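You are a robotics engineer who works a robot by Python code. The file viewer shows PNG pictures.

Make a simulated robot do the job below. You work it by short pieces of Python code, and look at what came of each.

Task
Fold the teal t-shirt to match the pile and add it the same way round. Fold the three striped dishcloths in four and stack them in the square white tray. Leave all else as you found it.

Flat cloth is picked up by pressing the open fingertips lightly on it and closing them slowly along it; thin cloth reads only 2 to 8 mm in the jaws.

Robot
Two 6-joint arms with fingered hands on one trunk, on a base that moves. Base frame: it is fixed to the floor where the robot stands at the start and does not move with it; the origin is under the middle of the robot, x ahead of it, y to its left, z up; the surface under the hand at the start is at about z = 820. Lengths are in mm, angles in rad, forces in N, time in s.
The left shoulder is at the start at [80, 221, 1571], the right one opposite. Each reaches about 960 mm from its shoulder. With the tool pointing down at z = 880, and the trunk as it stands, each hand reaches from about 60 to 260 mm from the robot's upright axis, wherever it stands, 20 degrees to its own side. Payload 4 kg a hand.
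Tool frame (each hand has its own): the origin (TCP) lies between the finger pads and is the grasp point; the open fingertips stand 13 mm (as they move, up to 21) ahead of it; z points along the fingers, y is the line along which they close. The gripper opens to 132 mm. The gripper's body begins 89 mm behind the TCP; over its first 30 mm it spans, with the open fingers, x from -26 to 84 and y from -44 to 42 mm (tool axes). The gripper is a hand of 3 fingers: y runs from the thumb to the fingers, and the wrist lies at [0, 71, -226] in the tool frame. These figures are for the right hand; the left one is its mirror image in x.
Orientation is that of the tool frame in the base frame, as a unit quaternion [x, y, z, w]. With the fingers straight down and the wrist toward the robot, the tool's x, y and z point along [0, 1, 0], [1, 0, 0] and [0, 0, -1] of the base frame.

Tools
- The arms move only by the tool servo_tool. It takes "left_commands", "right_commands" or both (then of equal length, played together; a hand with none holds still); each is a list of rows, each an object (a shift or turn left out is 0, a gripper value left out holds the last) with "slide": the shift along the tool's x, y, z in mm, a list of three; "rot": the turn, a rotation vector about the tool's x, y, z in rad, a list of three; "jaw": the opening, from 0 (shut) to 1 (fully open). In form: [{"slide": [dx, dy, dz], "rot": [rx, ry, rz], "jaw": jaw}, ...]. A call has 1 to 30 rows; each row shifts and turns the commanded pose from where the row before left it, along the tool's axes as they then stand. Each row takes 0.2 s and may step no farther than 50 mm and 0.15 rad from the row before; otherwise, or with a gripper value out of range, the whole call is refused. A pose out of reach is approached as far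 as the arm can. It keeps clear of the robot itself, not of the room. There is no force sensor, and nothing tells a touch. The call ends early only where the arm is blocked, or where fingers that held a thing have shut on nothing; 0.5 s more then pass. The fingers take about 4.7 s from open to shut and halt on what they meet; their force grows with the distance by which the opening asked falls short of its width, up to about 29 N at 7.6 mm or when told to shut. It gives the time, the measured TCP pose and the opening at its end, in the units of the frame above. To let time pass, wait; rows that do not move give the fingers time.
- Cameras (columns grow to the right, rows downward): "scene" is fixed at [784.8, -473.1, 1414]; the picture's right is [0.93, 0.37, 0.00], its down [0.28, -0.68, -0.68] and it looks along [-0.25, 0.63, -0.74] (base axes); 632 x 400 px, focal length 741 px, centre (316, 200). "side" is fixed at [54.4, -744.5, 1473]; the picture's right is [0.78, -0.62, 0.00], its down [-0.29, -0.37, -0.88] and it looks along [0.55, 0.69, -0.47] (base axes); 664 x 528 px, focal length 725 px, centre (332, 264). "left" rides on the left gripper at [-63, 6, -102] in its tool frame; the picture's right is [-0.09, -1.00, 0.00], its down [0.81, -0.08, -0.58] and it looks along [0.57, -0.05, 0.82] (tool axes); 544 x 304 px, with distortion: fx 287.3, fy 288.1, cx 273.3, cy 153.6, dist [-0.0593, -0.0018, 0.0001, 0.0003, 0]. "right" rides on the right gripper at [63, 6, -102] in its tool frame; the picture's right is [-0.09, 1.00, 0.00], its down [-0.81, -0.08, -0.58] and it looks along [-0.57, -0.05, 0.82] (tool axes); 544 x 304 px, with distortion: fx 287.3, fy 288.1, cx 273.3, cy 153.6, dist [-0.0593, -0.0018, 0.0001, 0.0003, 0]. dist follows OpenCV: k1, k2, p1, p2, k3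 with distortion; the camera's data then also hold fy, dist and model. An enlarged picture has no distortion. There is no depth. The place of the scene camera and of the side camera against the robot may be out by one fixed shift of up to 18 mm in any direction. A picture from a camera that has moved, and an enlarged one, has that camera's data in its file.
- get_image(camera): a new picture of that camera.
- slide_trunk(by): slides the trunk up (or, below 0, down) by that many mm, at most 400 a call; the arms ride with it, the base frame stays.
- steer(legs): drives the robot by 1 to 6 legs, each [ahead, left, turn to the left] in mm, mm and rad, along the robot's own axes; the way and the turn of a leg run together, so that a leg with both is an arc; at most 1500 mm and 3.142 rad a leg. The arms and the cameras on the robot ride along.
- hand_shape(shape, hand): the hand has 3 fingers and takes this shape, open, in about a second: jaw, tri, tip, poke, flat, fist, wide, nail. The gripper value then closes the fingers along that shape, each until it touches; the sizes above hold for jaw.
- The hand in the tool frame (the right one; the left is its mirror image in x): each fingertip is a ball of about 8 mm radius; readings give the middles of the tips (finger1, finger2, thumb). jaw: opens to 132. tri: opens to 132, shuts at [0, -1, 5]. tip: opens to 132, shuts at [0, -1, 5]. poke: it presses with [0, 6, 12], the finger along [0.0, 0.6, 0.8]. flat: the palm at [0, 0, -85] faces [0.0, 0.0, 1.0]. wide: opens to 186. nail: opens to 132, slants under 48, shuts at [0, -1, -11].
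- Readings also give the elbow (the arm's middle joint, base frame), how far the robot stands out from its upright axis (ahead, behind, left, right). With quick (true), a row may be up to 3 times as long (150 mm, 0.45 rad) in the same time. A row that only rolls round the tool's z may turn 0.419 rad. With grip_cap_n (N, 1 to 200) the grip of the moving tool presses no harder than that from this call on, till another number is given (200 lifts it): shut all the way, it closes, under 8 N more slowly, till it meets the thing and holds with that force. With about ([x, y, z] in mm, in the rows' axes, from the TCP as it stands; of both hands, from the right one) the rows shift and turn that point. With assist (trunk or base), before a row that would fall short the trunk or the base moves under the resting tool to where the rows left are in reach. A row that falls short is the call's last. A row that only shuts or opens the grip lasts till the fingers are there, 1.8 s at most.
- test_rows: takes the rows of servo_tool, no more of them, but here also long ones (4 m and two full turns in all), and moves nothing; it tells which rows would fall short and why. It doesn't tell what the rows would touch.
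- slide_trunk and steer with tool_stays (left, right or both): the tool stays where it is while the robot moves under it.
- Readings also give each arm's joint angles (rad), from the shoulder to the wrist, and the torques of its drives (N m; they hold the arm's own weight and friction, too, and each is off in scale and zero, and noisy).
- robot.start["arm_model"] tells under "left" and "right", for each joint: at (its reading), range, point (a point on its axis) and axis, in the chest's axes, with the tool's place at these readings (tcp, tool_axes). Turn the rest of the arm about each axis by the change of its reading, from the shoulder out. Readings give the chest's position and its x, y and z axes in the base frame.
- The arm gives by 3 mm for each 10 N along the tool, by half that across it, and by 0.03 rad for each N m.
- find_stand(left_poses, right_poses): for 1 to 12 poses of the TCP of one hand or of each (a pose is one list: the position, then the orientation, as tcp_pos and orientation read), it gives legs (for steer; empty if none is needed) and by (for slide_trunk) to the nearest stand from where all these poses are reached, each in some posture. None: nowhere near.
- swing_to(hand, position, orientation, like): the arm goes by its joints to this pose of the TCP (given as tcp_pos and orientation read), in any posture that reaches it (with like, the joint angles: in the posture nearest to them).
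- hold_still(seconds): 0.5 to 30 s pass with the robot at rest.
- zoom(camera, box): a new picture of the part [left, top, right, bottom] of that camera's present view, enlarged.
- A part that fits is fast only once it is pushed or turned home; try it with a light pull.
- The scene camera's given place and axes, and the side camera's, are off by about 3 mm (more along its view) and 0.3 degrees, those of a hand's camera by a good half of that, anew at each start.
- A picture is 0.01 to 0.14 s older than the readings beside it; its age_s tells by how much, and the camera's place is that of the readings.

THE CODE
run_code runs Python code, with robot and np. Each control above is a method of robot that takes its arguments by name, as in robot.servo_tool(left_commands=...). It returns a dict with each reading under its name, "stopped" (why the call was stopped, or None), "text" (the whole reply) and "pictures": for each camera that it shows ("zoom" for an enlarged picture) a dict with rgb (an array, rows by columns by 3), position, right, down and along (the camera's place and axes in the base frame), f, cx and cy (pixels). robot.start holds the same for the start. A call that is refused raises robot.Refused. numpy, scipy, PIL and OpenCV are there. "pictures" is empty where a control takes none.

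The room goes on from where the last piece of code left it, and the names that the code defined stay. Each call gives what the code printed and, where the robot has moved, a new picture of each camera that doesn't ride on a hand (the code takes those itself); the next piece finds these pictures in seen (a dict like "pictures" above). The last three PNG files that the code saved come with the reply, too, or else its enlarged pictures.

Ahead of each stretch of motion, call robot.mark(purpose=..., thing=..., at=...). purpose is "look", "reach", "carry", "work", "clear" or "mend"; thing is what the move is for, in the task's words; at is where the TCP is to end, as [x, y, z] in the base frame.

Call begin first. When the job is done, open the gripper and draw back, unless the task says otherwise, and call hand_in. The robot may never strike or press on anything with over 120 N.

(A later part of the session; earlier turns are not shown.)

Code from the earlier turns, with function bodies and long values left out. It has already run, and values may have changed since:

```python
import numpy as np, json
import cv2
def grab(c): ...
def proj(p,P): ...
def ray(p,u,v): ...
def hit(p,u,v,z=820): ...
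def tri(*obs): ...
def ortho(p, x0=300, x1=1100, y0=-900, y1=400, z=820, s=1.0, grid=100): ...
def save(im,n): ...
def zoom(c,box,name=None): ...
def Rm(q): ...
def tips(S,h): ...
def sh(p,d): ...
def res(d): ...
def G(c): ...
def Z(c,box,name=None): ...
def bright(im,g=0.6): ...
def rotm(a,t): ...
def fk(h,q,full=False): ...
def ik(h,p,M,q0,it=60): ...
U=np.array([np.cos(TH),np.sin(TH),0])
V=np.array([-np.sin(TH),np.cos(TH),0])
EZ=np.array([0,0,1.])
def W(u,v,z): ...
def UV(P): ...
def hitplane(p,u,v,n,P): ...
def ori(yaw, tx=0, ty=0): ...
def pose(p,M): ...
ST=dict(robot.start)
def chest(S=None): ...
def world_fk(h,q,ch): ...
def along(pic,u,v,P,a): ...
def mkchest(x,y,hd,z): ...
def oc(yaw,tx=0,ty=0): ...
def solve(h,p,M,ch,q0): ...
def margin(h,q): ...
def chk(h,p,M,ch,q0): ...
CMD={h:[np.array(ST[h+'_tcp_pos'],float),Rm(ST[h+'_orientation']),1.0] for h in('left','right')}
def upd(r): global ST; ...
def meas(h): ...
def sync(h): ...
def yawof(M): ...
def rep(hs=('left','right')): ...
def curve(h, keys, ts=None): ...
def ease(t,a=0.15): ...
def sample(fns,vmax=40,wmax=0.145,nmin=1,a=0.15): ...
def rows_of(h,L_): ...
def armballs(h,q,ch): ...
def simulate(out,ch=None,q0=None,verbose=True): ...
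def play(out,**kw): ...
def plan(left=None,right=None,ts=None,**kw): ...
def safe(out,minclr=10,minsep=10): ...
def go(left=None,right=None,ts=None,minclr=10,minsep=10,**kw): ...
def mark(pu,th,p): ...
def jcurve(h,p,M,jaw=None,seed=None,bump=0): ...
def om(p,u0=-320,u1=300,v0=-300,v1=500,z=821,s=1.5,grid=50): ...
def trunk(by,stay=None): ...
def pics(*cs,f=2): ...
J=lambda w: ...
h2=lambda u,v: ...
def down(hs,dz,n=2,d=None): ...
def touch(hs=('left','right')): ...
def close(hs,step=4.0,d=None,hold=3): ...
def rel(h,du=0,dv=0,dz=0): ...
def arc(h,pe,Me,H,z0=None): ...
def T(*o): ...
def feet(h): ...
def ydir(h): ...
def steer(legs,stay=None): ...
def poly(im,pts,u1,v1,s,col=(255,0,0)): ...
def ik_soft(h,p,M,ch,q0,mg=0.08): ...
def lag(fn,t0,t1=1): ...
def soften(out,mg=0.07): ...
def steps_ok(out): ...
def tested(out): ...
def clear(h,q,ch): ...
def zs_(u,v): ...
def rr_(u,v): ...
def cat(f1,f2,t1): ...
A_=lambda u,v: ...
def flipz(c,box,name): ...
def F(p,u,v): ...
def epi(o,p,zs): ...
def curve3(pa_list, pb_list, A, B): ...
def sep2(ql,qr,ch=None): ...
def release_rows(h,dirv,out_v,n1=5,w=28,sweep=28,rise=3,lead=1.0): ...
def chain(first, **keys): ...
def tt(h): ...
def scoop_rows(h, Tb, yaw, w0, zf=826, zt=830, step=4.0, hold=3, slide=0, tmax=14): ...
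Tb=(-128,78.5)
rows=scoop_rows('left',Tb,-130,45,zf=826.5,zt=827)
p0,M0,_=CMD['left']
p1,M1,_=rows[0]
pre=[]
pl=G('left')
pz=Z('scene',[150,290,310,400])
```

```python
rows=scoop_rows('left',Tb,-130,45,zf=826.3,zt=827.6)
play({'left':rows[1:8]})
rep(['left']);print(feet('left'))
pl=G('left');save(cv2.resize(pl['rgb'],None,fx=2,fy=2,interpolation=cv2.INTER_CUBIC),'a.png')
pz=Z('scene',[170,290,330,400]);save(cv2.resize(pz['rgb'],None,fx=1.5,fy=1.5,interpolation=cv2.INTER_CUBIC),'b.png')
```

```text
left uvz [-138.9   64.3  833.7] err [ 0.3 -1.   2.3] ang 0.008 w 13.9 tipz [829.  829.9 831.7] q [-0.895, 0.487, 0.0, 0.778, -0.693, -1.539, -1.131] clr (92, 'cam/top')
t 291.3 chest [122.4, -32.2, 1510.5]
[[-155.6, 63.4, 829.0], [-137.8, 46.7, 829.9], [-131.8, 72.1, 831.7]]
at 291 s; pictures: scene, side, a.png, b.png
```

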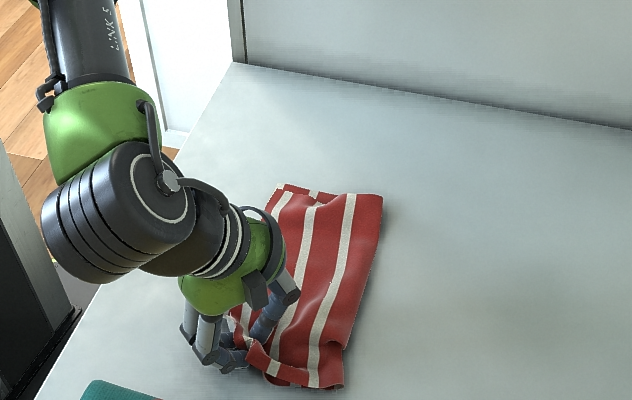

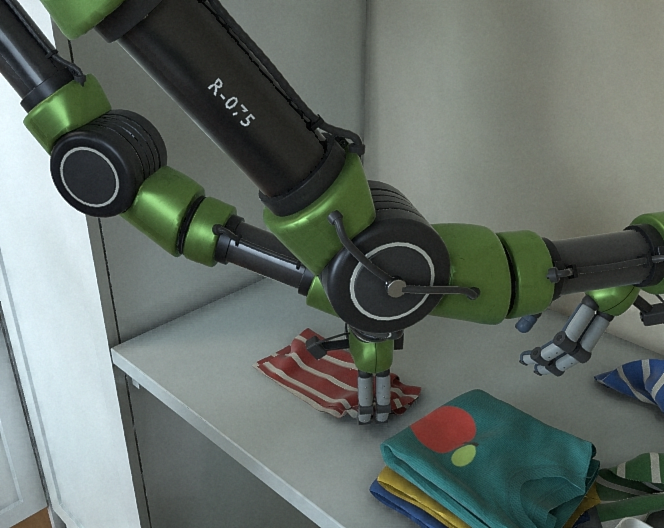

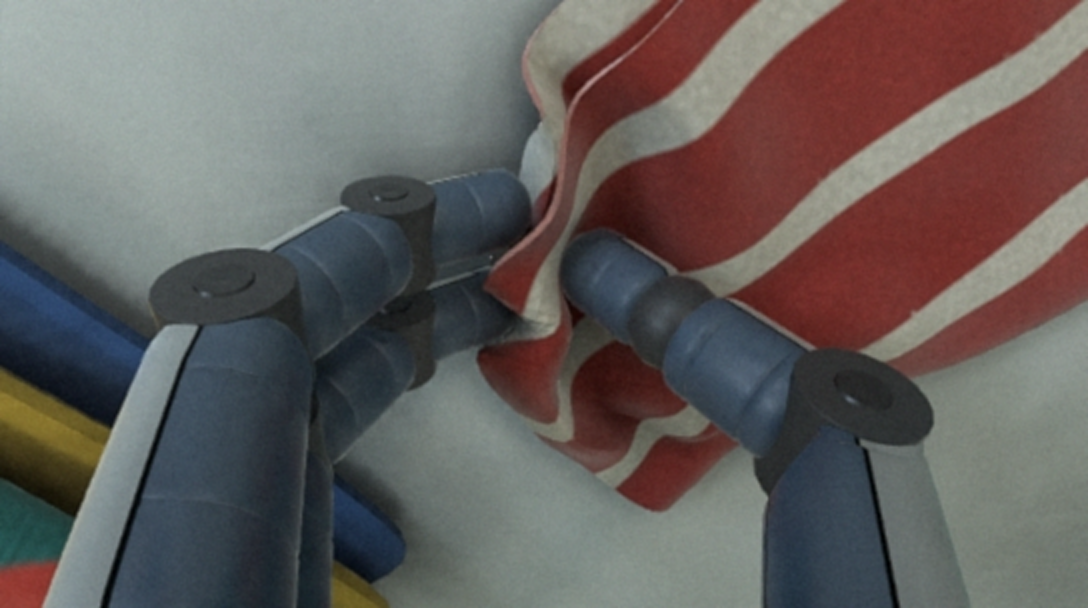

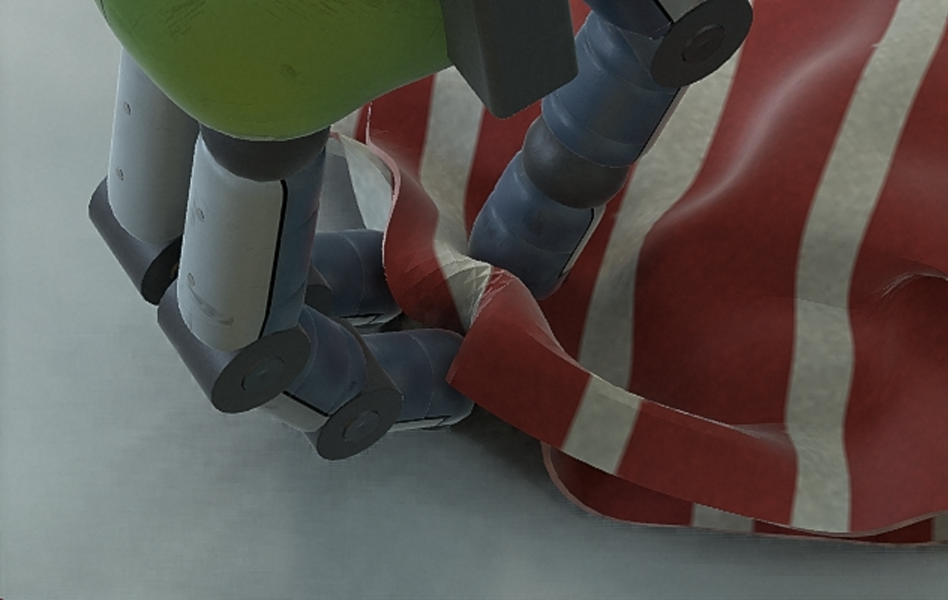

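```python
play({'left':rows[8:]})
print(tt('left'),ST['left_width'])
p=rel('left',10,25,55)
mark('work','red striped dishcloth',p)
go(left=[(p,oc(-138,0,0),0)],vmax=14)
rep(['left']);print(tt('left'))
pl=G('left');save(cv2.resize(pl['rgb'],None,fx=2,fy=2,interpolation=cv2.INTER_CUBIC),'a.png')
pz=Z('scene',[170,230,390,400]);save(cv2.resize(pz['rgb'],None,fx=1.5,fy=1.5,interpolation=cv2.INTER_CUBIC),'b.png')
pr=G('right');save(cv2.resize(pr['rgb'],None,fx=2,fy=2,interpolation=cv2.INTER_CUBIC),'c.png')
```

```text
[[-12.4, 7.9, 3.4], [11.7, 9.2, 3.7], [-0.5, -8.1, 1.5]] 11.6
rows 6 [ikerr,jmargin,clear,dq] {'left': [0, 0.42, (91, 'elbow/left'), 0.11]} sep 108 {'left': [-0.82, 0.33, 0.0, 1.18, -0.69, -1.59, -1.45]}
left uvz [-124.6   96.1  884.7] err [-0.1  0.4 -0.2] ang 0.003 w 11.4 tipz [881.3 881.  883.2] q [-0.827, 0.323, 0.0, 1.197, -0.695, -1.602, -1.452] clr (90, 'elbow/left')
t 294.4 chest [123.5, -32.2, 1510.4]
[[-12.4, 7.9, 3.4], [11.7, 9.2, 3.7], [-0.5, -8.1, 1.5]]
at 294 s; pictures: scene, side, a.png, b.png, c.png
```

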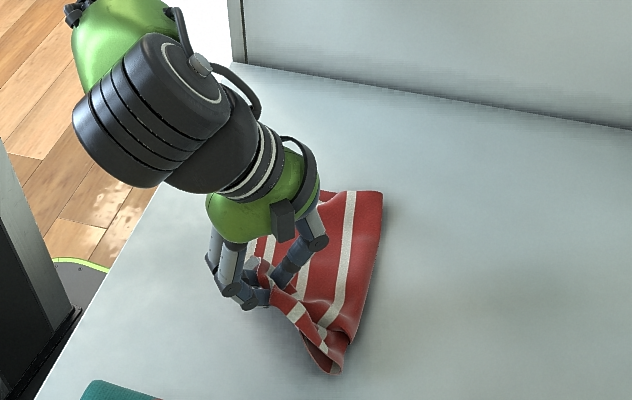

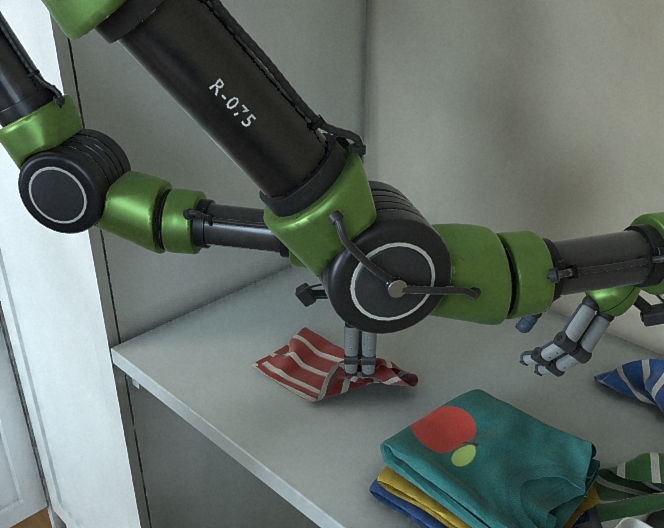

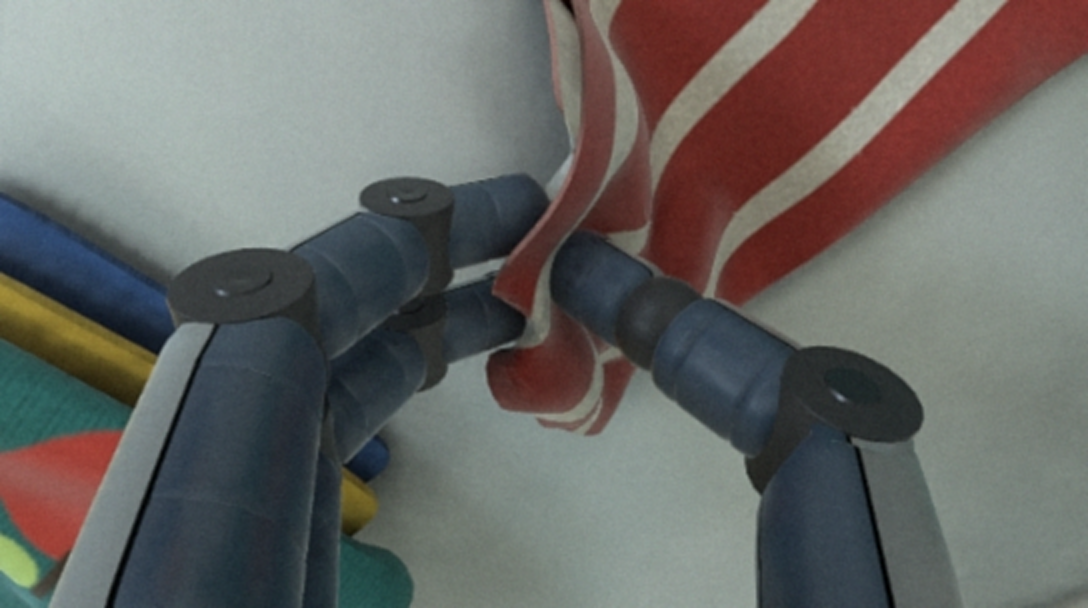

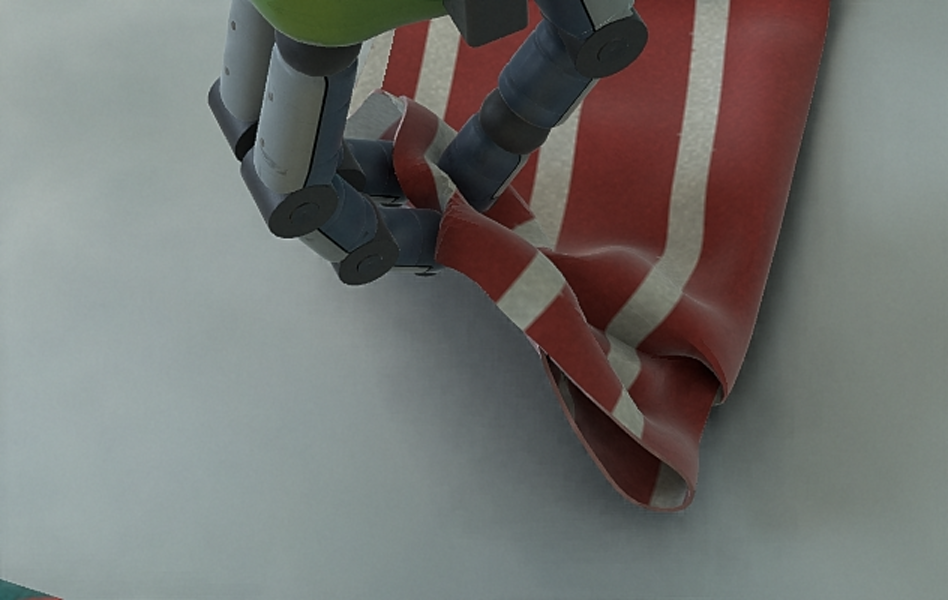

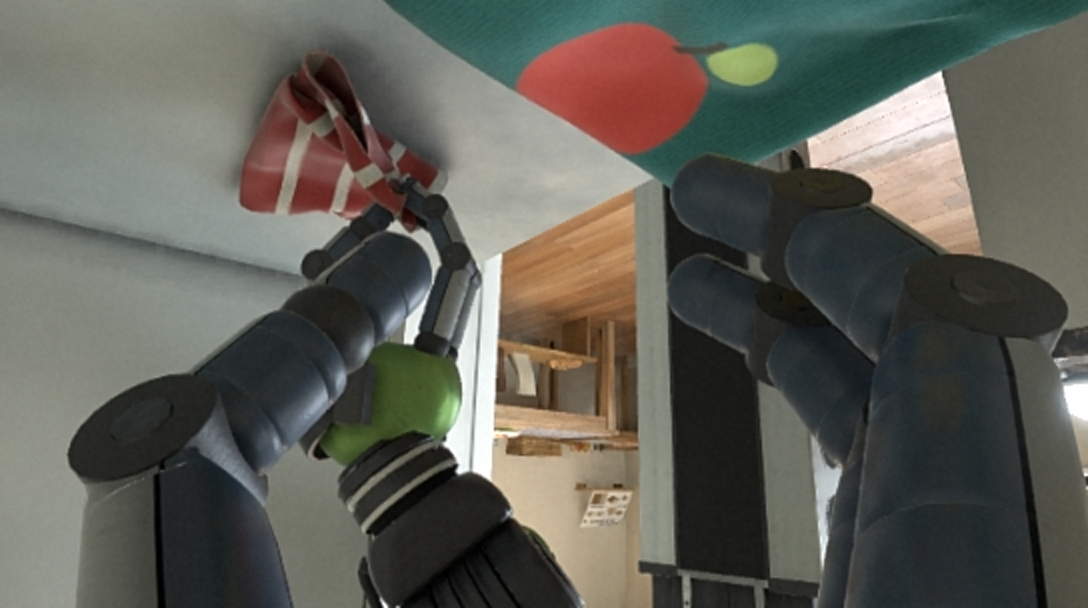

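```python
pL=W(-90,200,1105);pR=W(-10,40,1060)
mark('work','red striped dishcloth',pL)
fl=curve('left',[(W(-110,165,990),oc(-145,5,3),0),(pL,oc(-155,12,8),0)])
fr=lag(curve('right',[(pR,oc(-135,3,-48),J(44))]),0.35)
out=sample({'left':fl,'right':fr},vmax=32)
if safe(out): play(out)
upd(robot.hold_still(seconds=0.6))
rep()
pr=G('right');save(cv2.resize(pr['rgb'],None,fx=2,fy=2,interpolation=cv2.INTER_CUBIC),'c.png')
pl=G('left');save(cv2.resize(pl['rgb'],None,fx=2,fy=2,interpolation=cv2.INTER_CUBIC),'a.png')
```

```text
rows 16 [ikerr,jmargin,clear,dq] {'left': [0, 0.33, (60, 'elbow/left'), 0.09], 'right': [0, 0.17, (132, 'wrist/camera'), 0.06]} sep 112 {'left': [-0.68, 0.1, 0.0, 2.09, -0.79, -1.63, -2.15], 'right': [0.13, 0.63, 0.0, 0.99, 1.07, -1.74, 2.54]}
left uvz [ -90.   200.7 1104.8] err [-0.1  0.7 -0.2] ang 0.004 w 11.3 tipz [1098.2 1100.9 1105. ] q [-0.691, 0.094, 0.0, 2.1, -0.798, -1.641, -2.147] clr (60, 'elbow/left')
right uvz [ -10.4   40.3 1060.8] err [-0.4  0.2  0.8] ang 0.004 w 44.3 tipz [1047.  1064.4 1059.7] q [0.129, 0.607, 0.0, 1.031, 1.077, -1.751, 2.552] clr (155, 'wrist/camera')
t 298.6 chest [123.6, -30.9, 1510.4]
at 299 s; pictures: scene, side, c.png, a.png
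```

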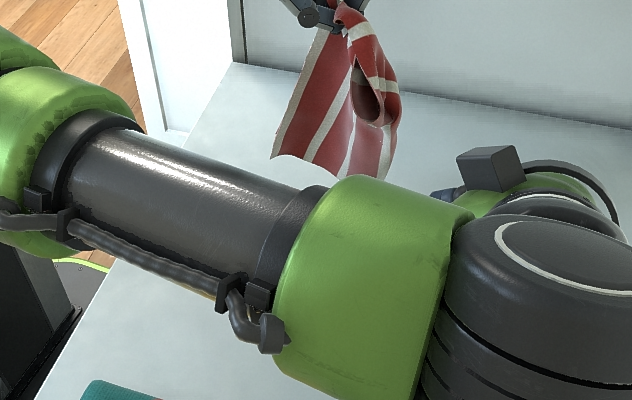

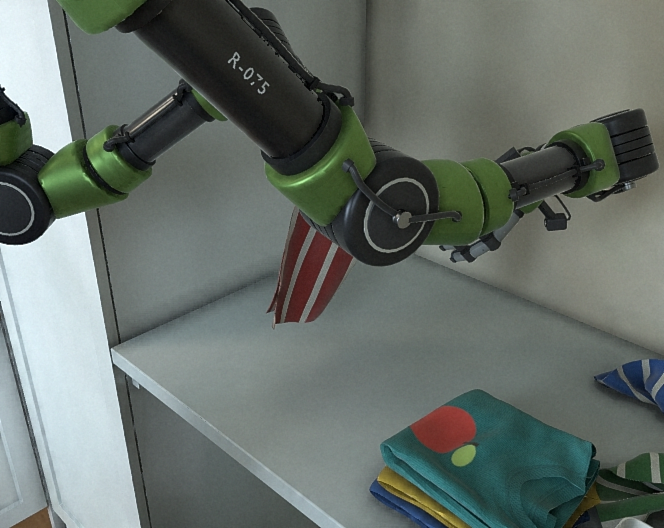

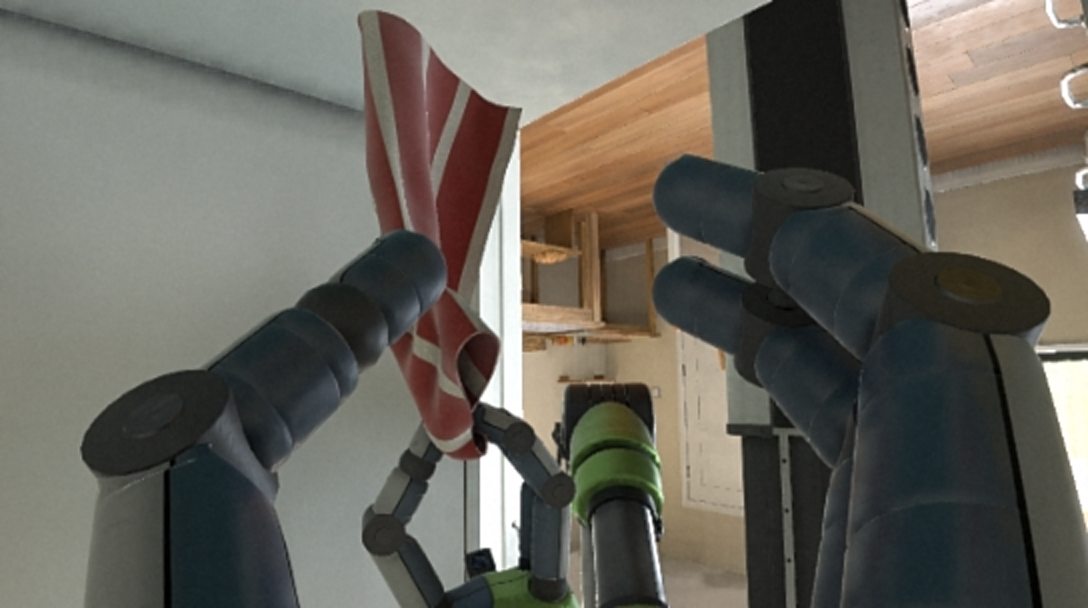

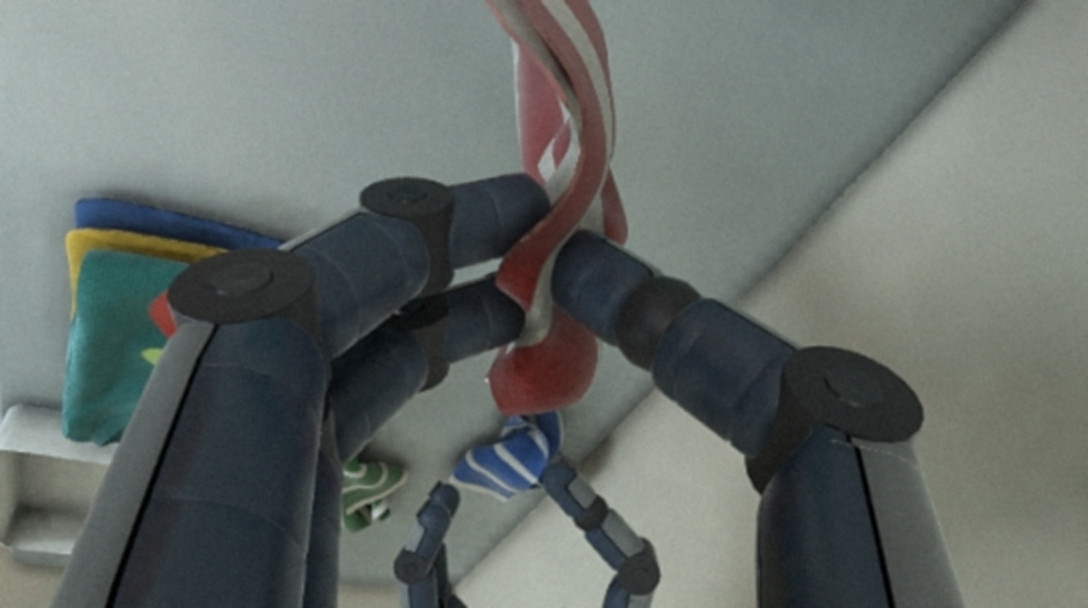

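```python
pc=Z('scene',[290,0,450,150]);save(cv2.resize(pc['rgb'],None,fx=2,fy=2,interpolation=cv2.INTER_CUBIC),'a.png')
pr=flipz('right',[170,120,300,250],'b.png')
```

```text
at 300 s; pictures: a.png, b.png
```

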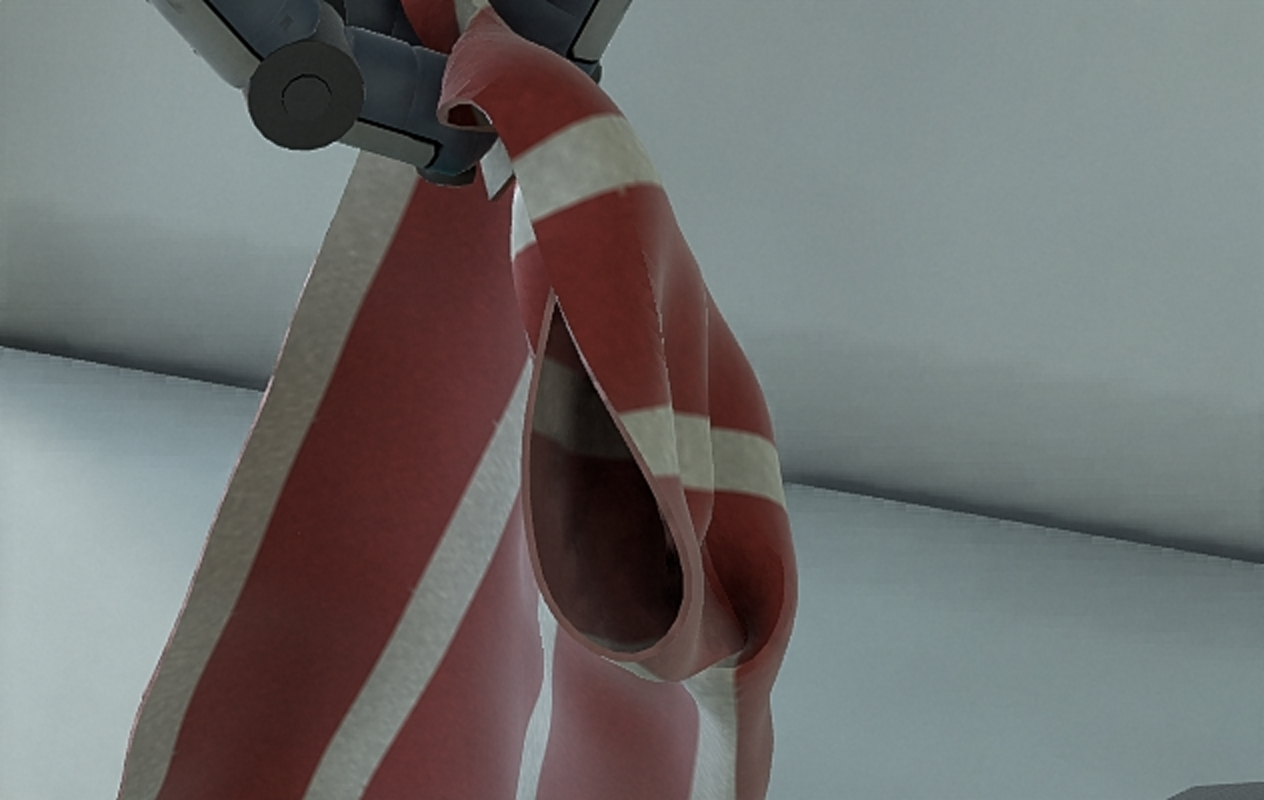

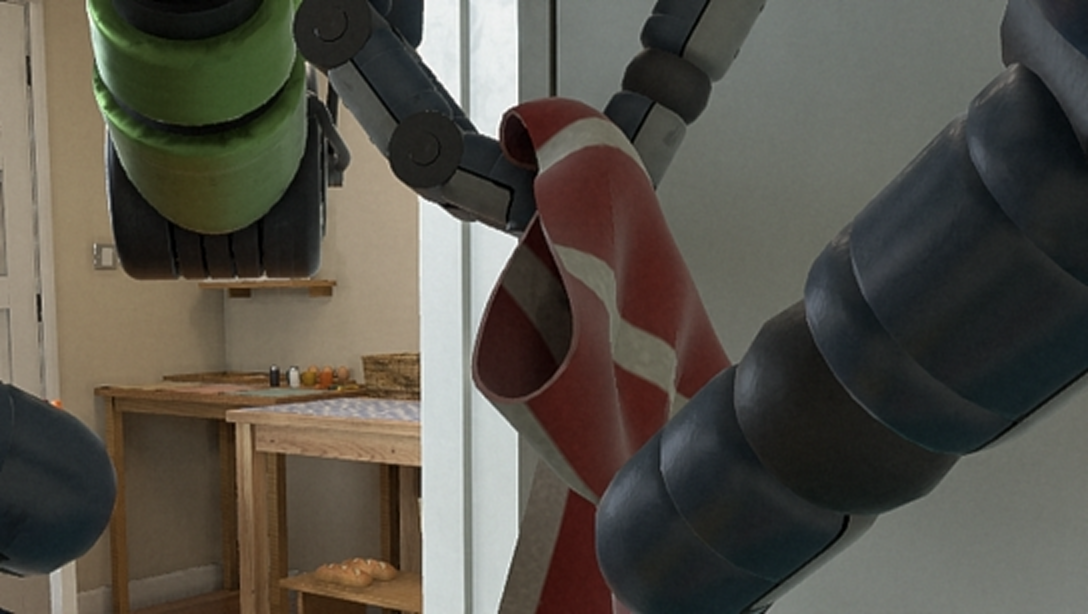

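```python
for n,a,b in[('nose',(635,655),(525,400)),('nose w0',(585,645),(492,396)),('s5a',(620,415),(552,245)),('s5b',(655,475),(567,270)),('s6a',(512,160),(537,150)),('s6b',(532,220),(540,172)),('s3a',(545,357),(522,245)),('s3b',(532,430),(503,285)),('fold2',(700,682),(598,505))]:
    print(n,T((pc,*h2(*a)),F(pr,*b)))
```

```text
nose (array([ -48.1,  122.6, 1066.1]), [0.7, 0.7])
nose w0 (array([ -54.9,  122.9, 1066.3]), [0.5, 0.5])
s5a (array([ -55.9,  142. , 1090.3]), [1.0, 1.0])
s5b (array([ -49.6,  136.4, 1085.9]), [0.8, 0.8])
s6a (array([ -77.5,  168.8, 1109.1]), [0.7, 0.7])
s6b (array([ -73. ,  162.9, 1104.3]), [0.5, 0.5])
s3a (array([ -68.3,  151. , 1090.8]), [0.9, 0.9])
s3b (array([ -68. ,  144.4, 1083.7]), [0.6, 0.6])
fold2 (array([ -42.2,  136.8, 1049.2]), [2.2, 2.2])
at 300 s; pictures: none, as the robot has not moved
```

```python
Mg=oc(-155,0,-45);pin=W(-55,143,1065)
tgt=pin-3*Mg[:,2];pre=tgt-38*Mg[:,2]
mark('reach','red striped dishcloth',tgt)
go(right=[(pre,Mg,J(42))],vmax=20)
rep(['right'])
pr=G('right');im=cv2.resize(pr['rgb'],None,fx=2,fy=2,interpolation=cv2.INTER_CUBIC)
for P,c in[(W(-48.1,122.6,1066.1),(0,255,0)),(pin,(255,255,0)),(W(-49.6,136.4,1085.9),(0,255,255)),(W(-68,144.4,1083.7),(255,0,255))]:
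    q=proj(pr,P)*2;cv2.circle(im,(int(q[0]),int(q[1])),5,c,1);print((Mg.T@(P-CMD['right'][0])).round())
save(im,'a.png')
pl=G('left');save(cv2.resize(pl['rgb'],None,fx=2,fy=2,interpolation=cv2.INTER_CUBIC),'b.png')
```

```text
rows 6 [ikerr,jmargin,clear,dq] {'right': [6, 0.0, (156, 'wrist/camera'), 0.14]} sep 58 {'right': [0.02, 0.32, 0.0, 1.61, 0.94, -1.54, 3.0]}
right uvz [ -41.   113.9 1092.7] err [ 2.1 -2.5 -1.3] ang 0.022 w 41.7 tipz [1080.4 1096.8 1089.5] q [0.03, 0.326, 0.0, 1.606, 0.951, -1.553, 3.011] clr (185, 'wrist/camera')
t 301.3 chest [122.9, -30.6, 1510.4]
[14.  2. 25.]
[-0.  0. 41.]
[-9. -2. 20.]
[-18.  11.  33.]
at 302 s; pictures: scene, side, a.png, b.png
```

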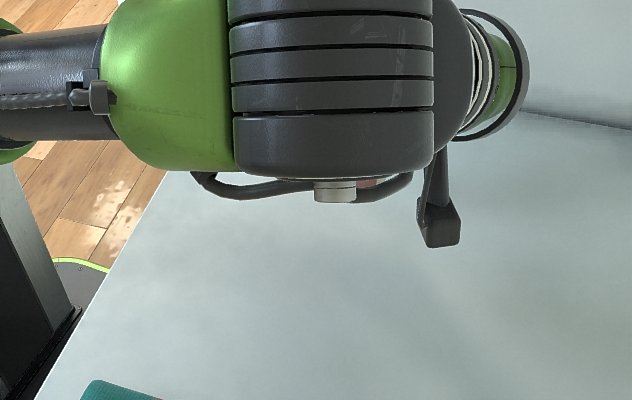

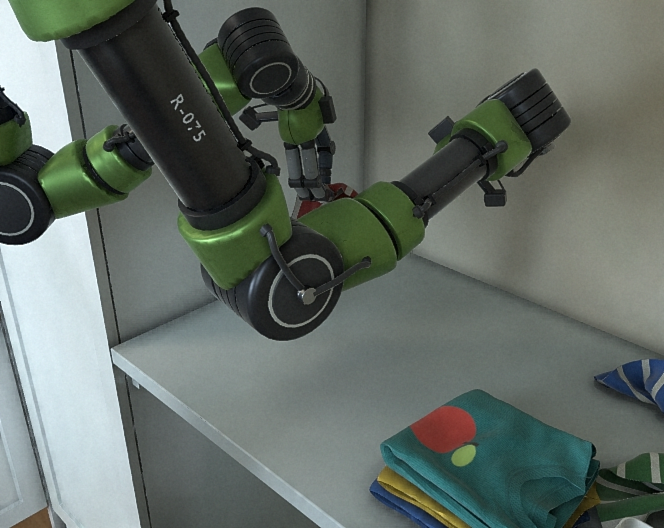

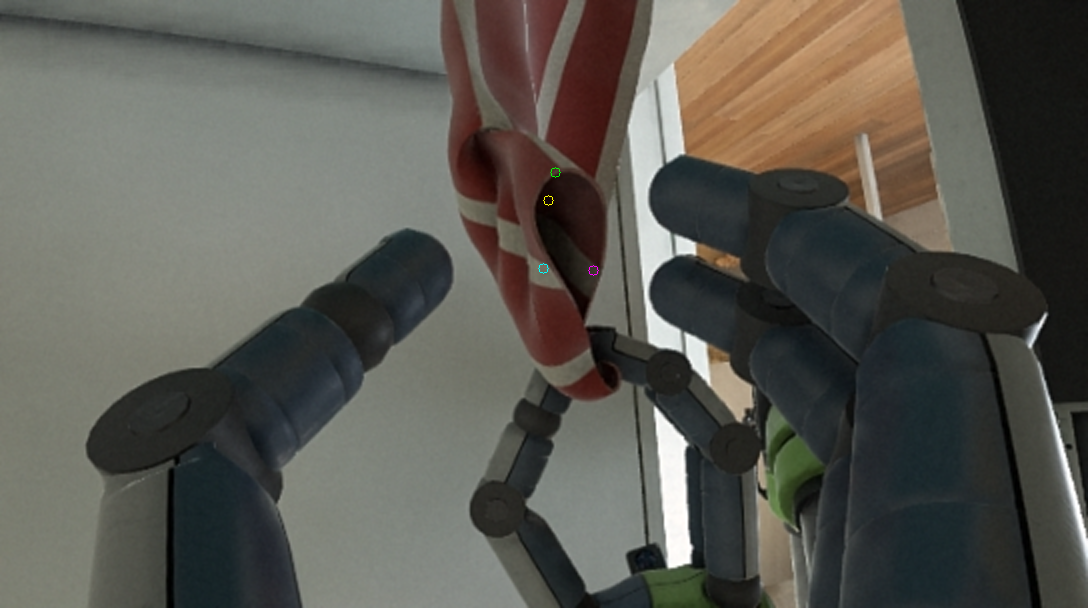

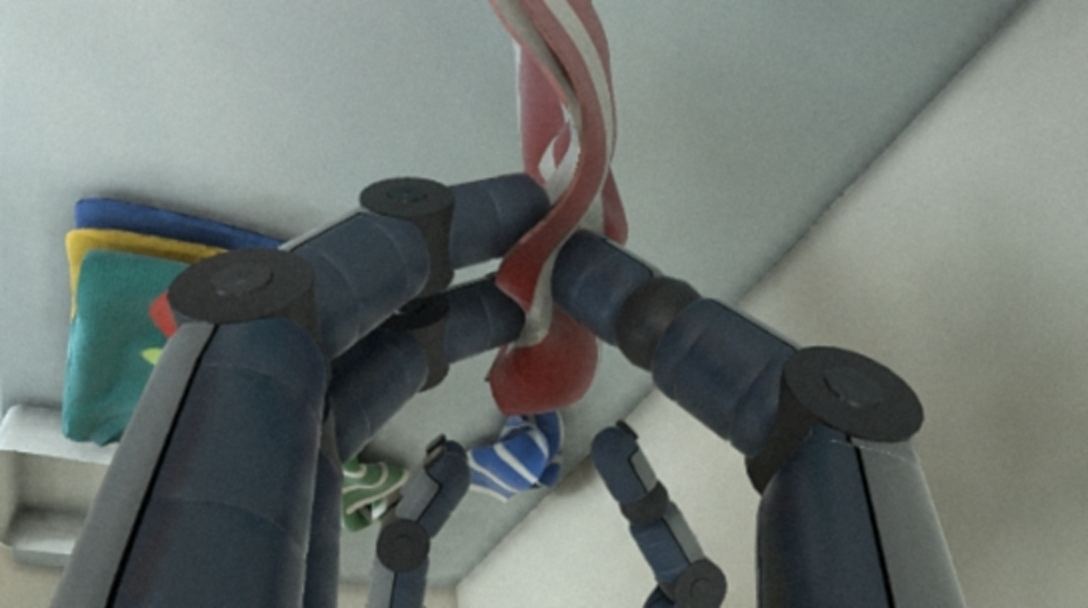

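```python
Mg=oc(-150,0,-45);pin=W(-55,141,1066);tgt=pin-3*Mg[:,2]
mark('reach','red striped dishcloth',tgt)
out=plan(right=[(tgt,Mg,J(40))],vmax=14)
out['right']+=[(tgt,Mg,J(w)) for w in(35,30,25,19,13,0,0,0,0)]
if safe(out,minsep=0): play(out)
rep(['right']);print(tt('right'))
pr=G('right');save(cv2.resize(pr['rgb'],None,fx=2,fy=2,interpolation=cv2.INTER_CUBIC),'a.png')
pl=G('left');save(cv2.resize(pl['rgb'],None,fx=2,fy=2,interpolation=cv2.INTER_CUBIC),'b.png')
```

```text
rows 13 [ikerr,jmargin,clear,dq] {'right': [2, 0.0, (194, 'wrist/camera'), 0.02]} sep 40 {'right': [-0.02, 0.31, 0.0, 1.55, 0.95, -1.53, 2.95]}
right uvz [ -52.6  135.4 1066. ] err [ 1.8 -3.6 -2.1] ang 0.018 w 9.0 tipz [1056.3 1072.4 1066.9] q [-0.016, 0.312, 0.0, 1.545, 0.967, -1.543, 2.932] clr (219, 'fore/camera')
t 306.4 chest [123.0, -30.6, 1510.4]
[[11.4, 6.3, 2.2], [-12.5, 7.5, 3.5], [-0.3, -3.7, -0.9]]
at 306 s; pictures: scene, side, a.png, b.png
```

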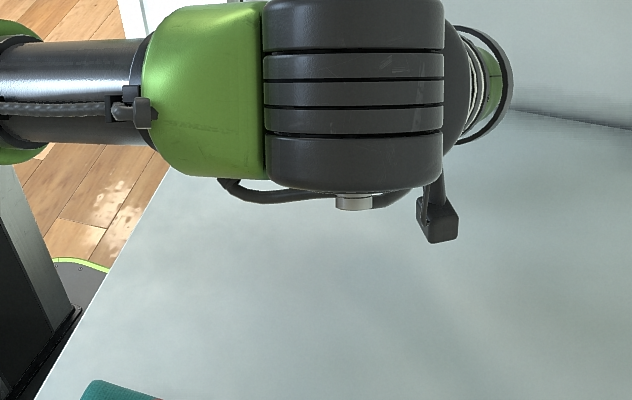

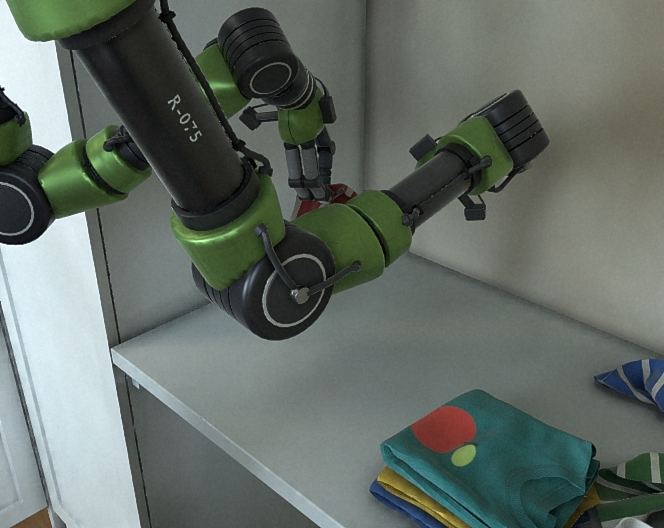

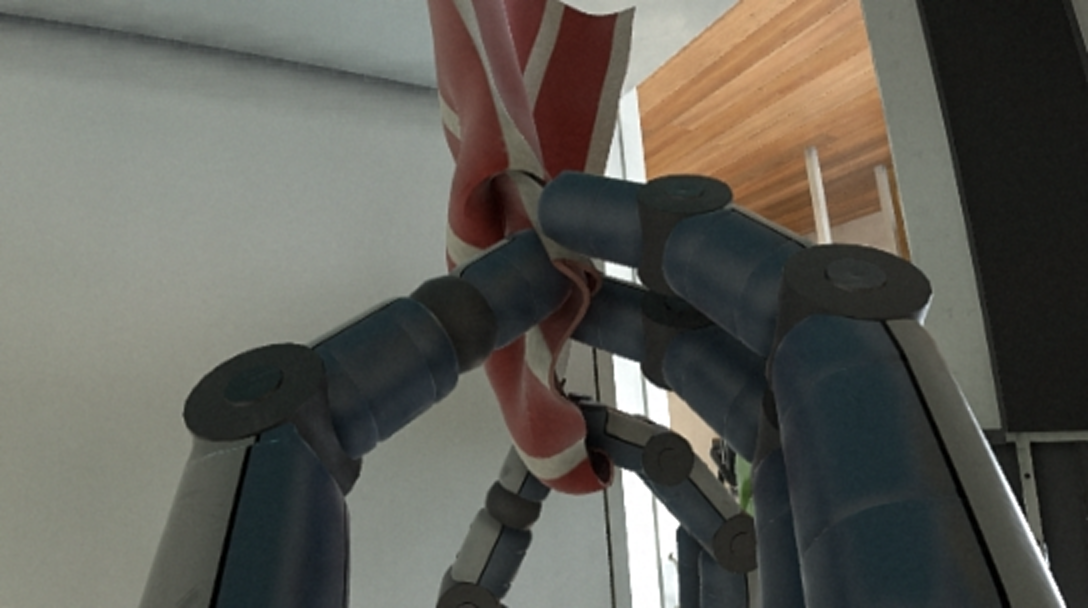

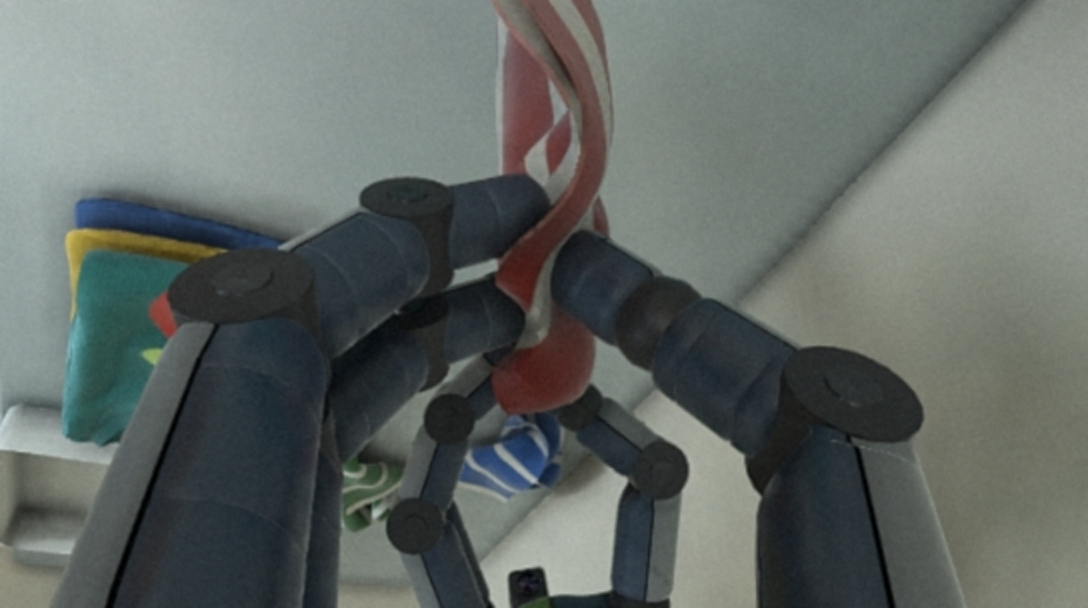

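```python
sync('right');CMD['right'][2]=0
ch=chest();qr0=np.array(ST['right_joint angles'],float);ql0=np.array(ST['left_joint angles'],float)
print([j['range'] for j in robot.start['arm_model']['right']['joints']] if 'joints' in robot.start['arm_model']['right'] else robot.start['arm_model']['right'].keys())
def walk(h,seq,q,ch=None):
    ch=ch or chest();res=[]
    for p,M in seq:
        q,e=solve(h,p,M,ch,q);res.append(q);print('  ',h[0],UV(p).round(),q.round(2),round(e),round(margin(h,q),2),clear(h,q,ch))
    return res
for name,seq in[('toward',[(-170,1080,0),(-20,915,-6),(-150,850,28)]),('away',[(0,1080,0),(-150,915,6),(-20,850,-28)])]:
    print(name)
    A=walk('left',[(W(u,175,z),oc(-175,t,15)) for u,z,t in seq],ql0);B=walk('right',[(W(u,87,z),oc(-155,t,-15)) for u,z,t in seq],qr0)
    print([sep2(a,b) for a,b in zip(A,B)])
q=np.array([-0.3,0.1,0,1.5,0.3,-1.3,1.6])
print('pick');walk('right',[(W(-100,150,860),oc(y,0,0)) for y in(-90,-45,0,45,90,135)],q)
print('tray');walk('right',[(W(-200,-376,z),oc(y,0,0)) for y,z in((-135,960),(-135,845),(-90,845),(-45,845),(0,845),(45,845),(45,960),(90,845),(135,845))],np.array([0.8,0.4,0,1,0.5,-1.4,1.2]))
```

```text
dict_keys(['at', 'range', 'point', 'axis', 'slides', 'tcp', 'tool_axes'])
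toward
   l [-170.  175. 1080.] [-0.67 -0.06  0.    2.24 -0.38 -1.53 -2.28] 0 0.33 (87, 'elbow/left')
   l [-20. 175. 915.] [-0.39  0.2   0.    1.45 -0.18 -1.03 -2.39] 0 0.61 (25, 'elbow/left')
   l [-150.  175.  850.] [-0.88 -0.21  0.    1.52 -1.32 -0.83 -1.29] 0 0.94 (75, 'cam/top')
   r [-170.   87. 1080.] [-0.09 -0.07  0.    2.25  0.49 -1.59  2.93] 0 0.07 (268, 'elbow/top')
   r [-20.  87. 915.] [-0.12  0.28  0.    1.33  0.47 -1.17  2.73] 0 0.27 (152, 'cam/top')
   r [-150.   87.  850.] [ 0.07 -0.28  0.    1.57  1.34 -0.8   1.77] 0 0.88 (5, 'cam/top')
[44, 44, 44]
away
   l [   0.  175. 1080.] [-0.4   0.27  0.    1.82 -0.21 -1.38 -2.48] 0 0.53 (22, 'elbow/left')
   l [-150.  175.  915.] [-0.68 -0.17  0.    1.82 -0.54 -0.99 -2.03] 0 0.74 (92, 'fore/left')
   l [-20. 175. 850.] [-0.3   0.48  0.    0.84  0.08 -1.03 -2.52] 0 0.48 (27, 'elbow/left')
   r [  -0.   87. 1080.] [-0.1   0.35  0.    1.71  0.48 -1.48  2.88] 0 0.12 (204, 'wrist/camera')
   r [-150.   87.  915.] [-0.06 -0.18  0.    1.83  0.63 -1.07  2.59] 0 0.42 (151, 'cam/top')
   r [-20.  87. 850.] [-0.19  0.67  0.    0.51  0.31 -1.06  2.79] 0 0.22 (80, 'cam/top')
[44, 44, 44]
pick
   r [-100.  150.  860.] [-0.28  0.14  0.    1.37  0.7  -1.42  1.65] 0 0.58 (117, 'cam/top')
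   r [-100.  150.  860.] [-0.3   0.29  0.    1.16  0.58 -1.85  1.02] 0 0.16 (117, 'cam/top')
   r [-100.  150.  860.] [-0.39  0.4   0.    1.    0.2  -2.01  0.3 ] 21 0.0 (115, 'cam/top')
   r [-100.  150.  860.] [-0.5   0.39  0.    1.02 -0.29 -2.01 -0.46] 13 0.0 (114, 'cam/top')
   r [-100.  150.  860.] [-0.58  0.26  0.    1.2  -0.63 -1.78 -1.15] 0 0.23 (117, 'cam/top')
   r [-100.  150.  860.] [-0.59  0.11  0.    1.41 -0.68 -1.32 -1.79] 0 0.68 (117, 'cam/top')
tray
   r [-200. -376.  960.] [ 0.89  0.38  0.    1.33  0.7  -1.82  1.48] 0 0.18 (142, 'wrist/right')
   r [-200. -376.  845.] [ 0.89  0.44  0.    0.9   0.68 -1.53  1.24] 0 0.47 (32, 'cam/top')
   r [-200. -376.  845.] [ 0.84  0.67  0.    0.49  0.38 -1.75  0.57] 0 0.25 (32, 'cam/top')
   r [-200. -376.  845.] [ 0.75  0.84  0.    0.17 -0.05 -1.69 -0.07] 3 0.13 (33, 'cam/top')
   r [-200. -376.  845.] [ 0.65  2.16  0.    0.03 -1.03 -1.69  3.  ] 1010 0.0 (65, 'thumb/right')
   r [-200. -376.  845.] [ 0.52  2.16  0.    0.03 -1.59 -1.77  3.  ] 1066 0.0 (137, 'thumb/right')
   r [-200. -376.  960.] [ 0.53  2.16  0.    0.03 -1.48 -1.46  3.  ] 971 0.0 (88, 'thumb/right')
   r [-200. -376.  845.] [ 0.48  2.16  0.    0.03 -1.39 -1.48  3.  ] 1047 0.0 (102, 'thumb/right')
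   r [-200. -376.  845.] [ 0.42  2.16  0.    0.03 -1.43 -1.28  3.  ] 1082 0.0 (114, 'thumb/right')
at 306 s; pictures: none, as the robot has not moved
```

```python
ang=np.radians(15);dD=U*np.cos(ang)+V*np.sin(ang);dL=-U*np.sin(ang)+V*np.cos(ang)
c0=W(-165,145,0)
def PP(s,l,z): return c0+dD*s+dL*l+EZ*z
mark('work','red striped dishcloth',PP(0,-44,1085))
out=plan(left=[(PP(0,44,1078),oc(-170,3,15),0)],right=[(PP(0,-44,1085),oc(-146,3,-15),0)],vmax=16)
print([round(np.linalg.norm(a[0]-b[0])) for a,b in zip(out['left'],out['right'])])
if safe(out): play(out)
upd(robot.hold_still(seconds=0.5))
rep()
a,b=pics('left','right')
```

```text
[84, 82, 82, 82, 83, 85, 87, 88]
rows 8 [ikerr,jmargin,clear,dq] {'left': [0, 0.29, (61, 'elbow/left'), 0.05], 'right': [0, 0.08, (217, 'wrist/camera'), 0.11]} sep 38 {'left': [-0.71, -0.12, 0.0, 2.27, -0.49, -1.52, -2.19], 'right': [-0.11, -0.02, 0.0, 2.19, 0.59, -1.61, 2.82]}
left uvz [-175.9  188.7 1077.6] err [ 0.3  1.3 -0.4] ang 0.003 w 11.2 tipz [1070.7 1076.6 1076.4] q [-0.71, -0.126, 0.0, 2.285, -0.487, -1.518, -2.185] clr (94, 'fore/left')
right uvz [-153.4  102.5 1085.6] err [ 0.3 -0.   0.6] ang 0.004 w 9.0 tipz [1080.2 1085.1 1086.7] q [-0.108, -0.023, 0.0, 2.206, 0.583, -1.611, 2.822] clr (258, 'elbow/top')
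t 309.2 chest [121.8, -30.3, 1510.4]
at 310 s; pictures: scene, side, a.png, b.png
```

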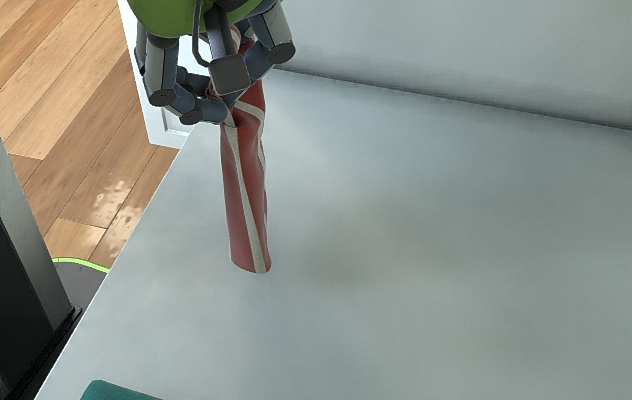

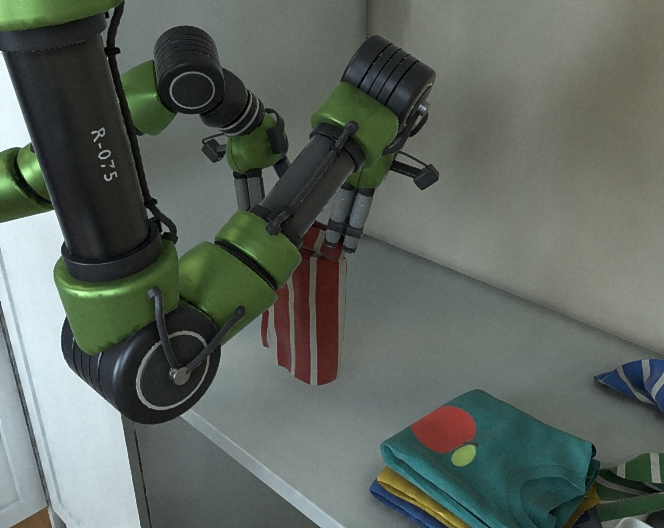

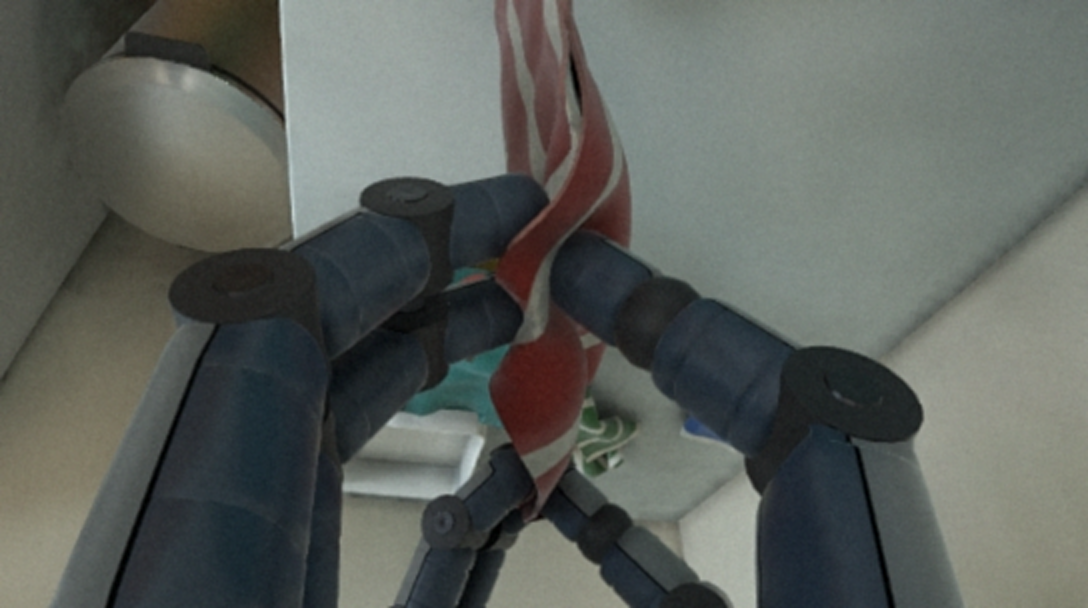

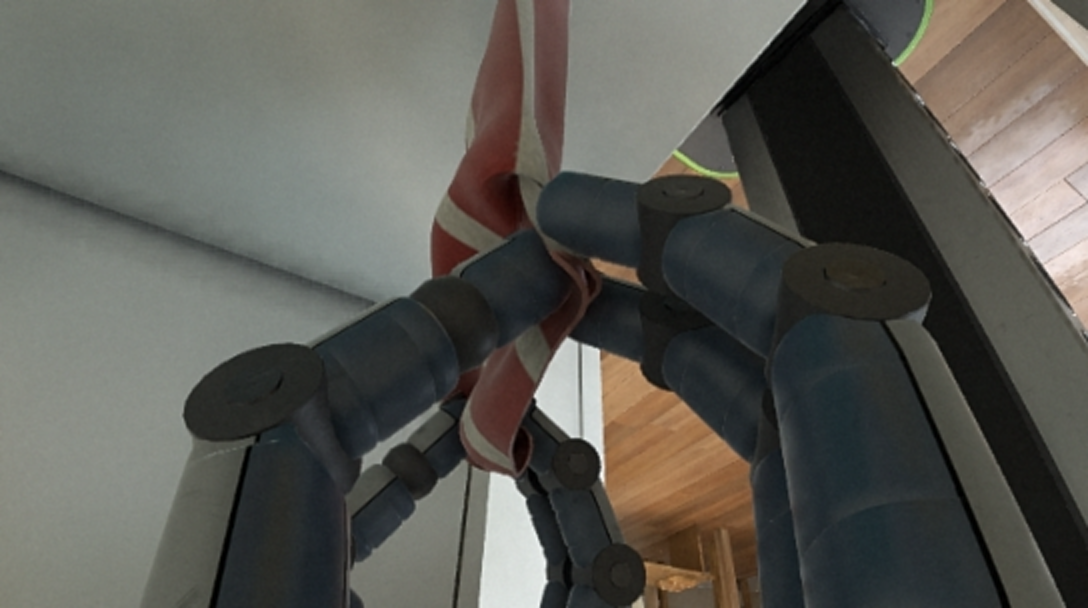

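```python
ps=Z('side',[230,200,390,400]);save(cv2.resize(ps['rgb'],None,fx=2,fy=2,interpolation=cv2.INTER_CUBIC),'a.png')
pc=Z('scene',[170,50,330,290]);save(cv2.resize(pc['rgb'],None,fx=2,fy=2,interpolation=cv2.INTER_CUBIC),'b.png')
```

```text
at 310 s; pictures: a.png, b.png
```

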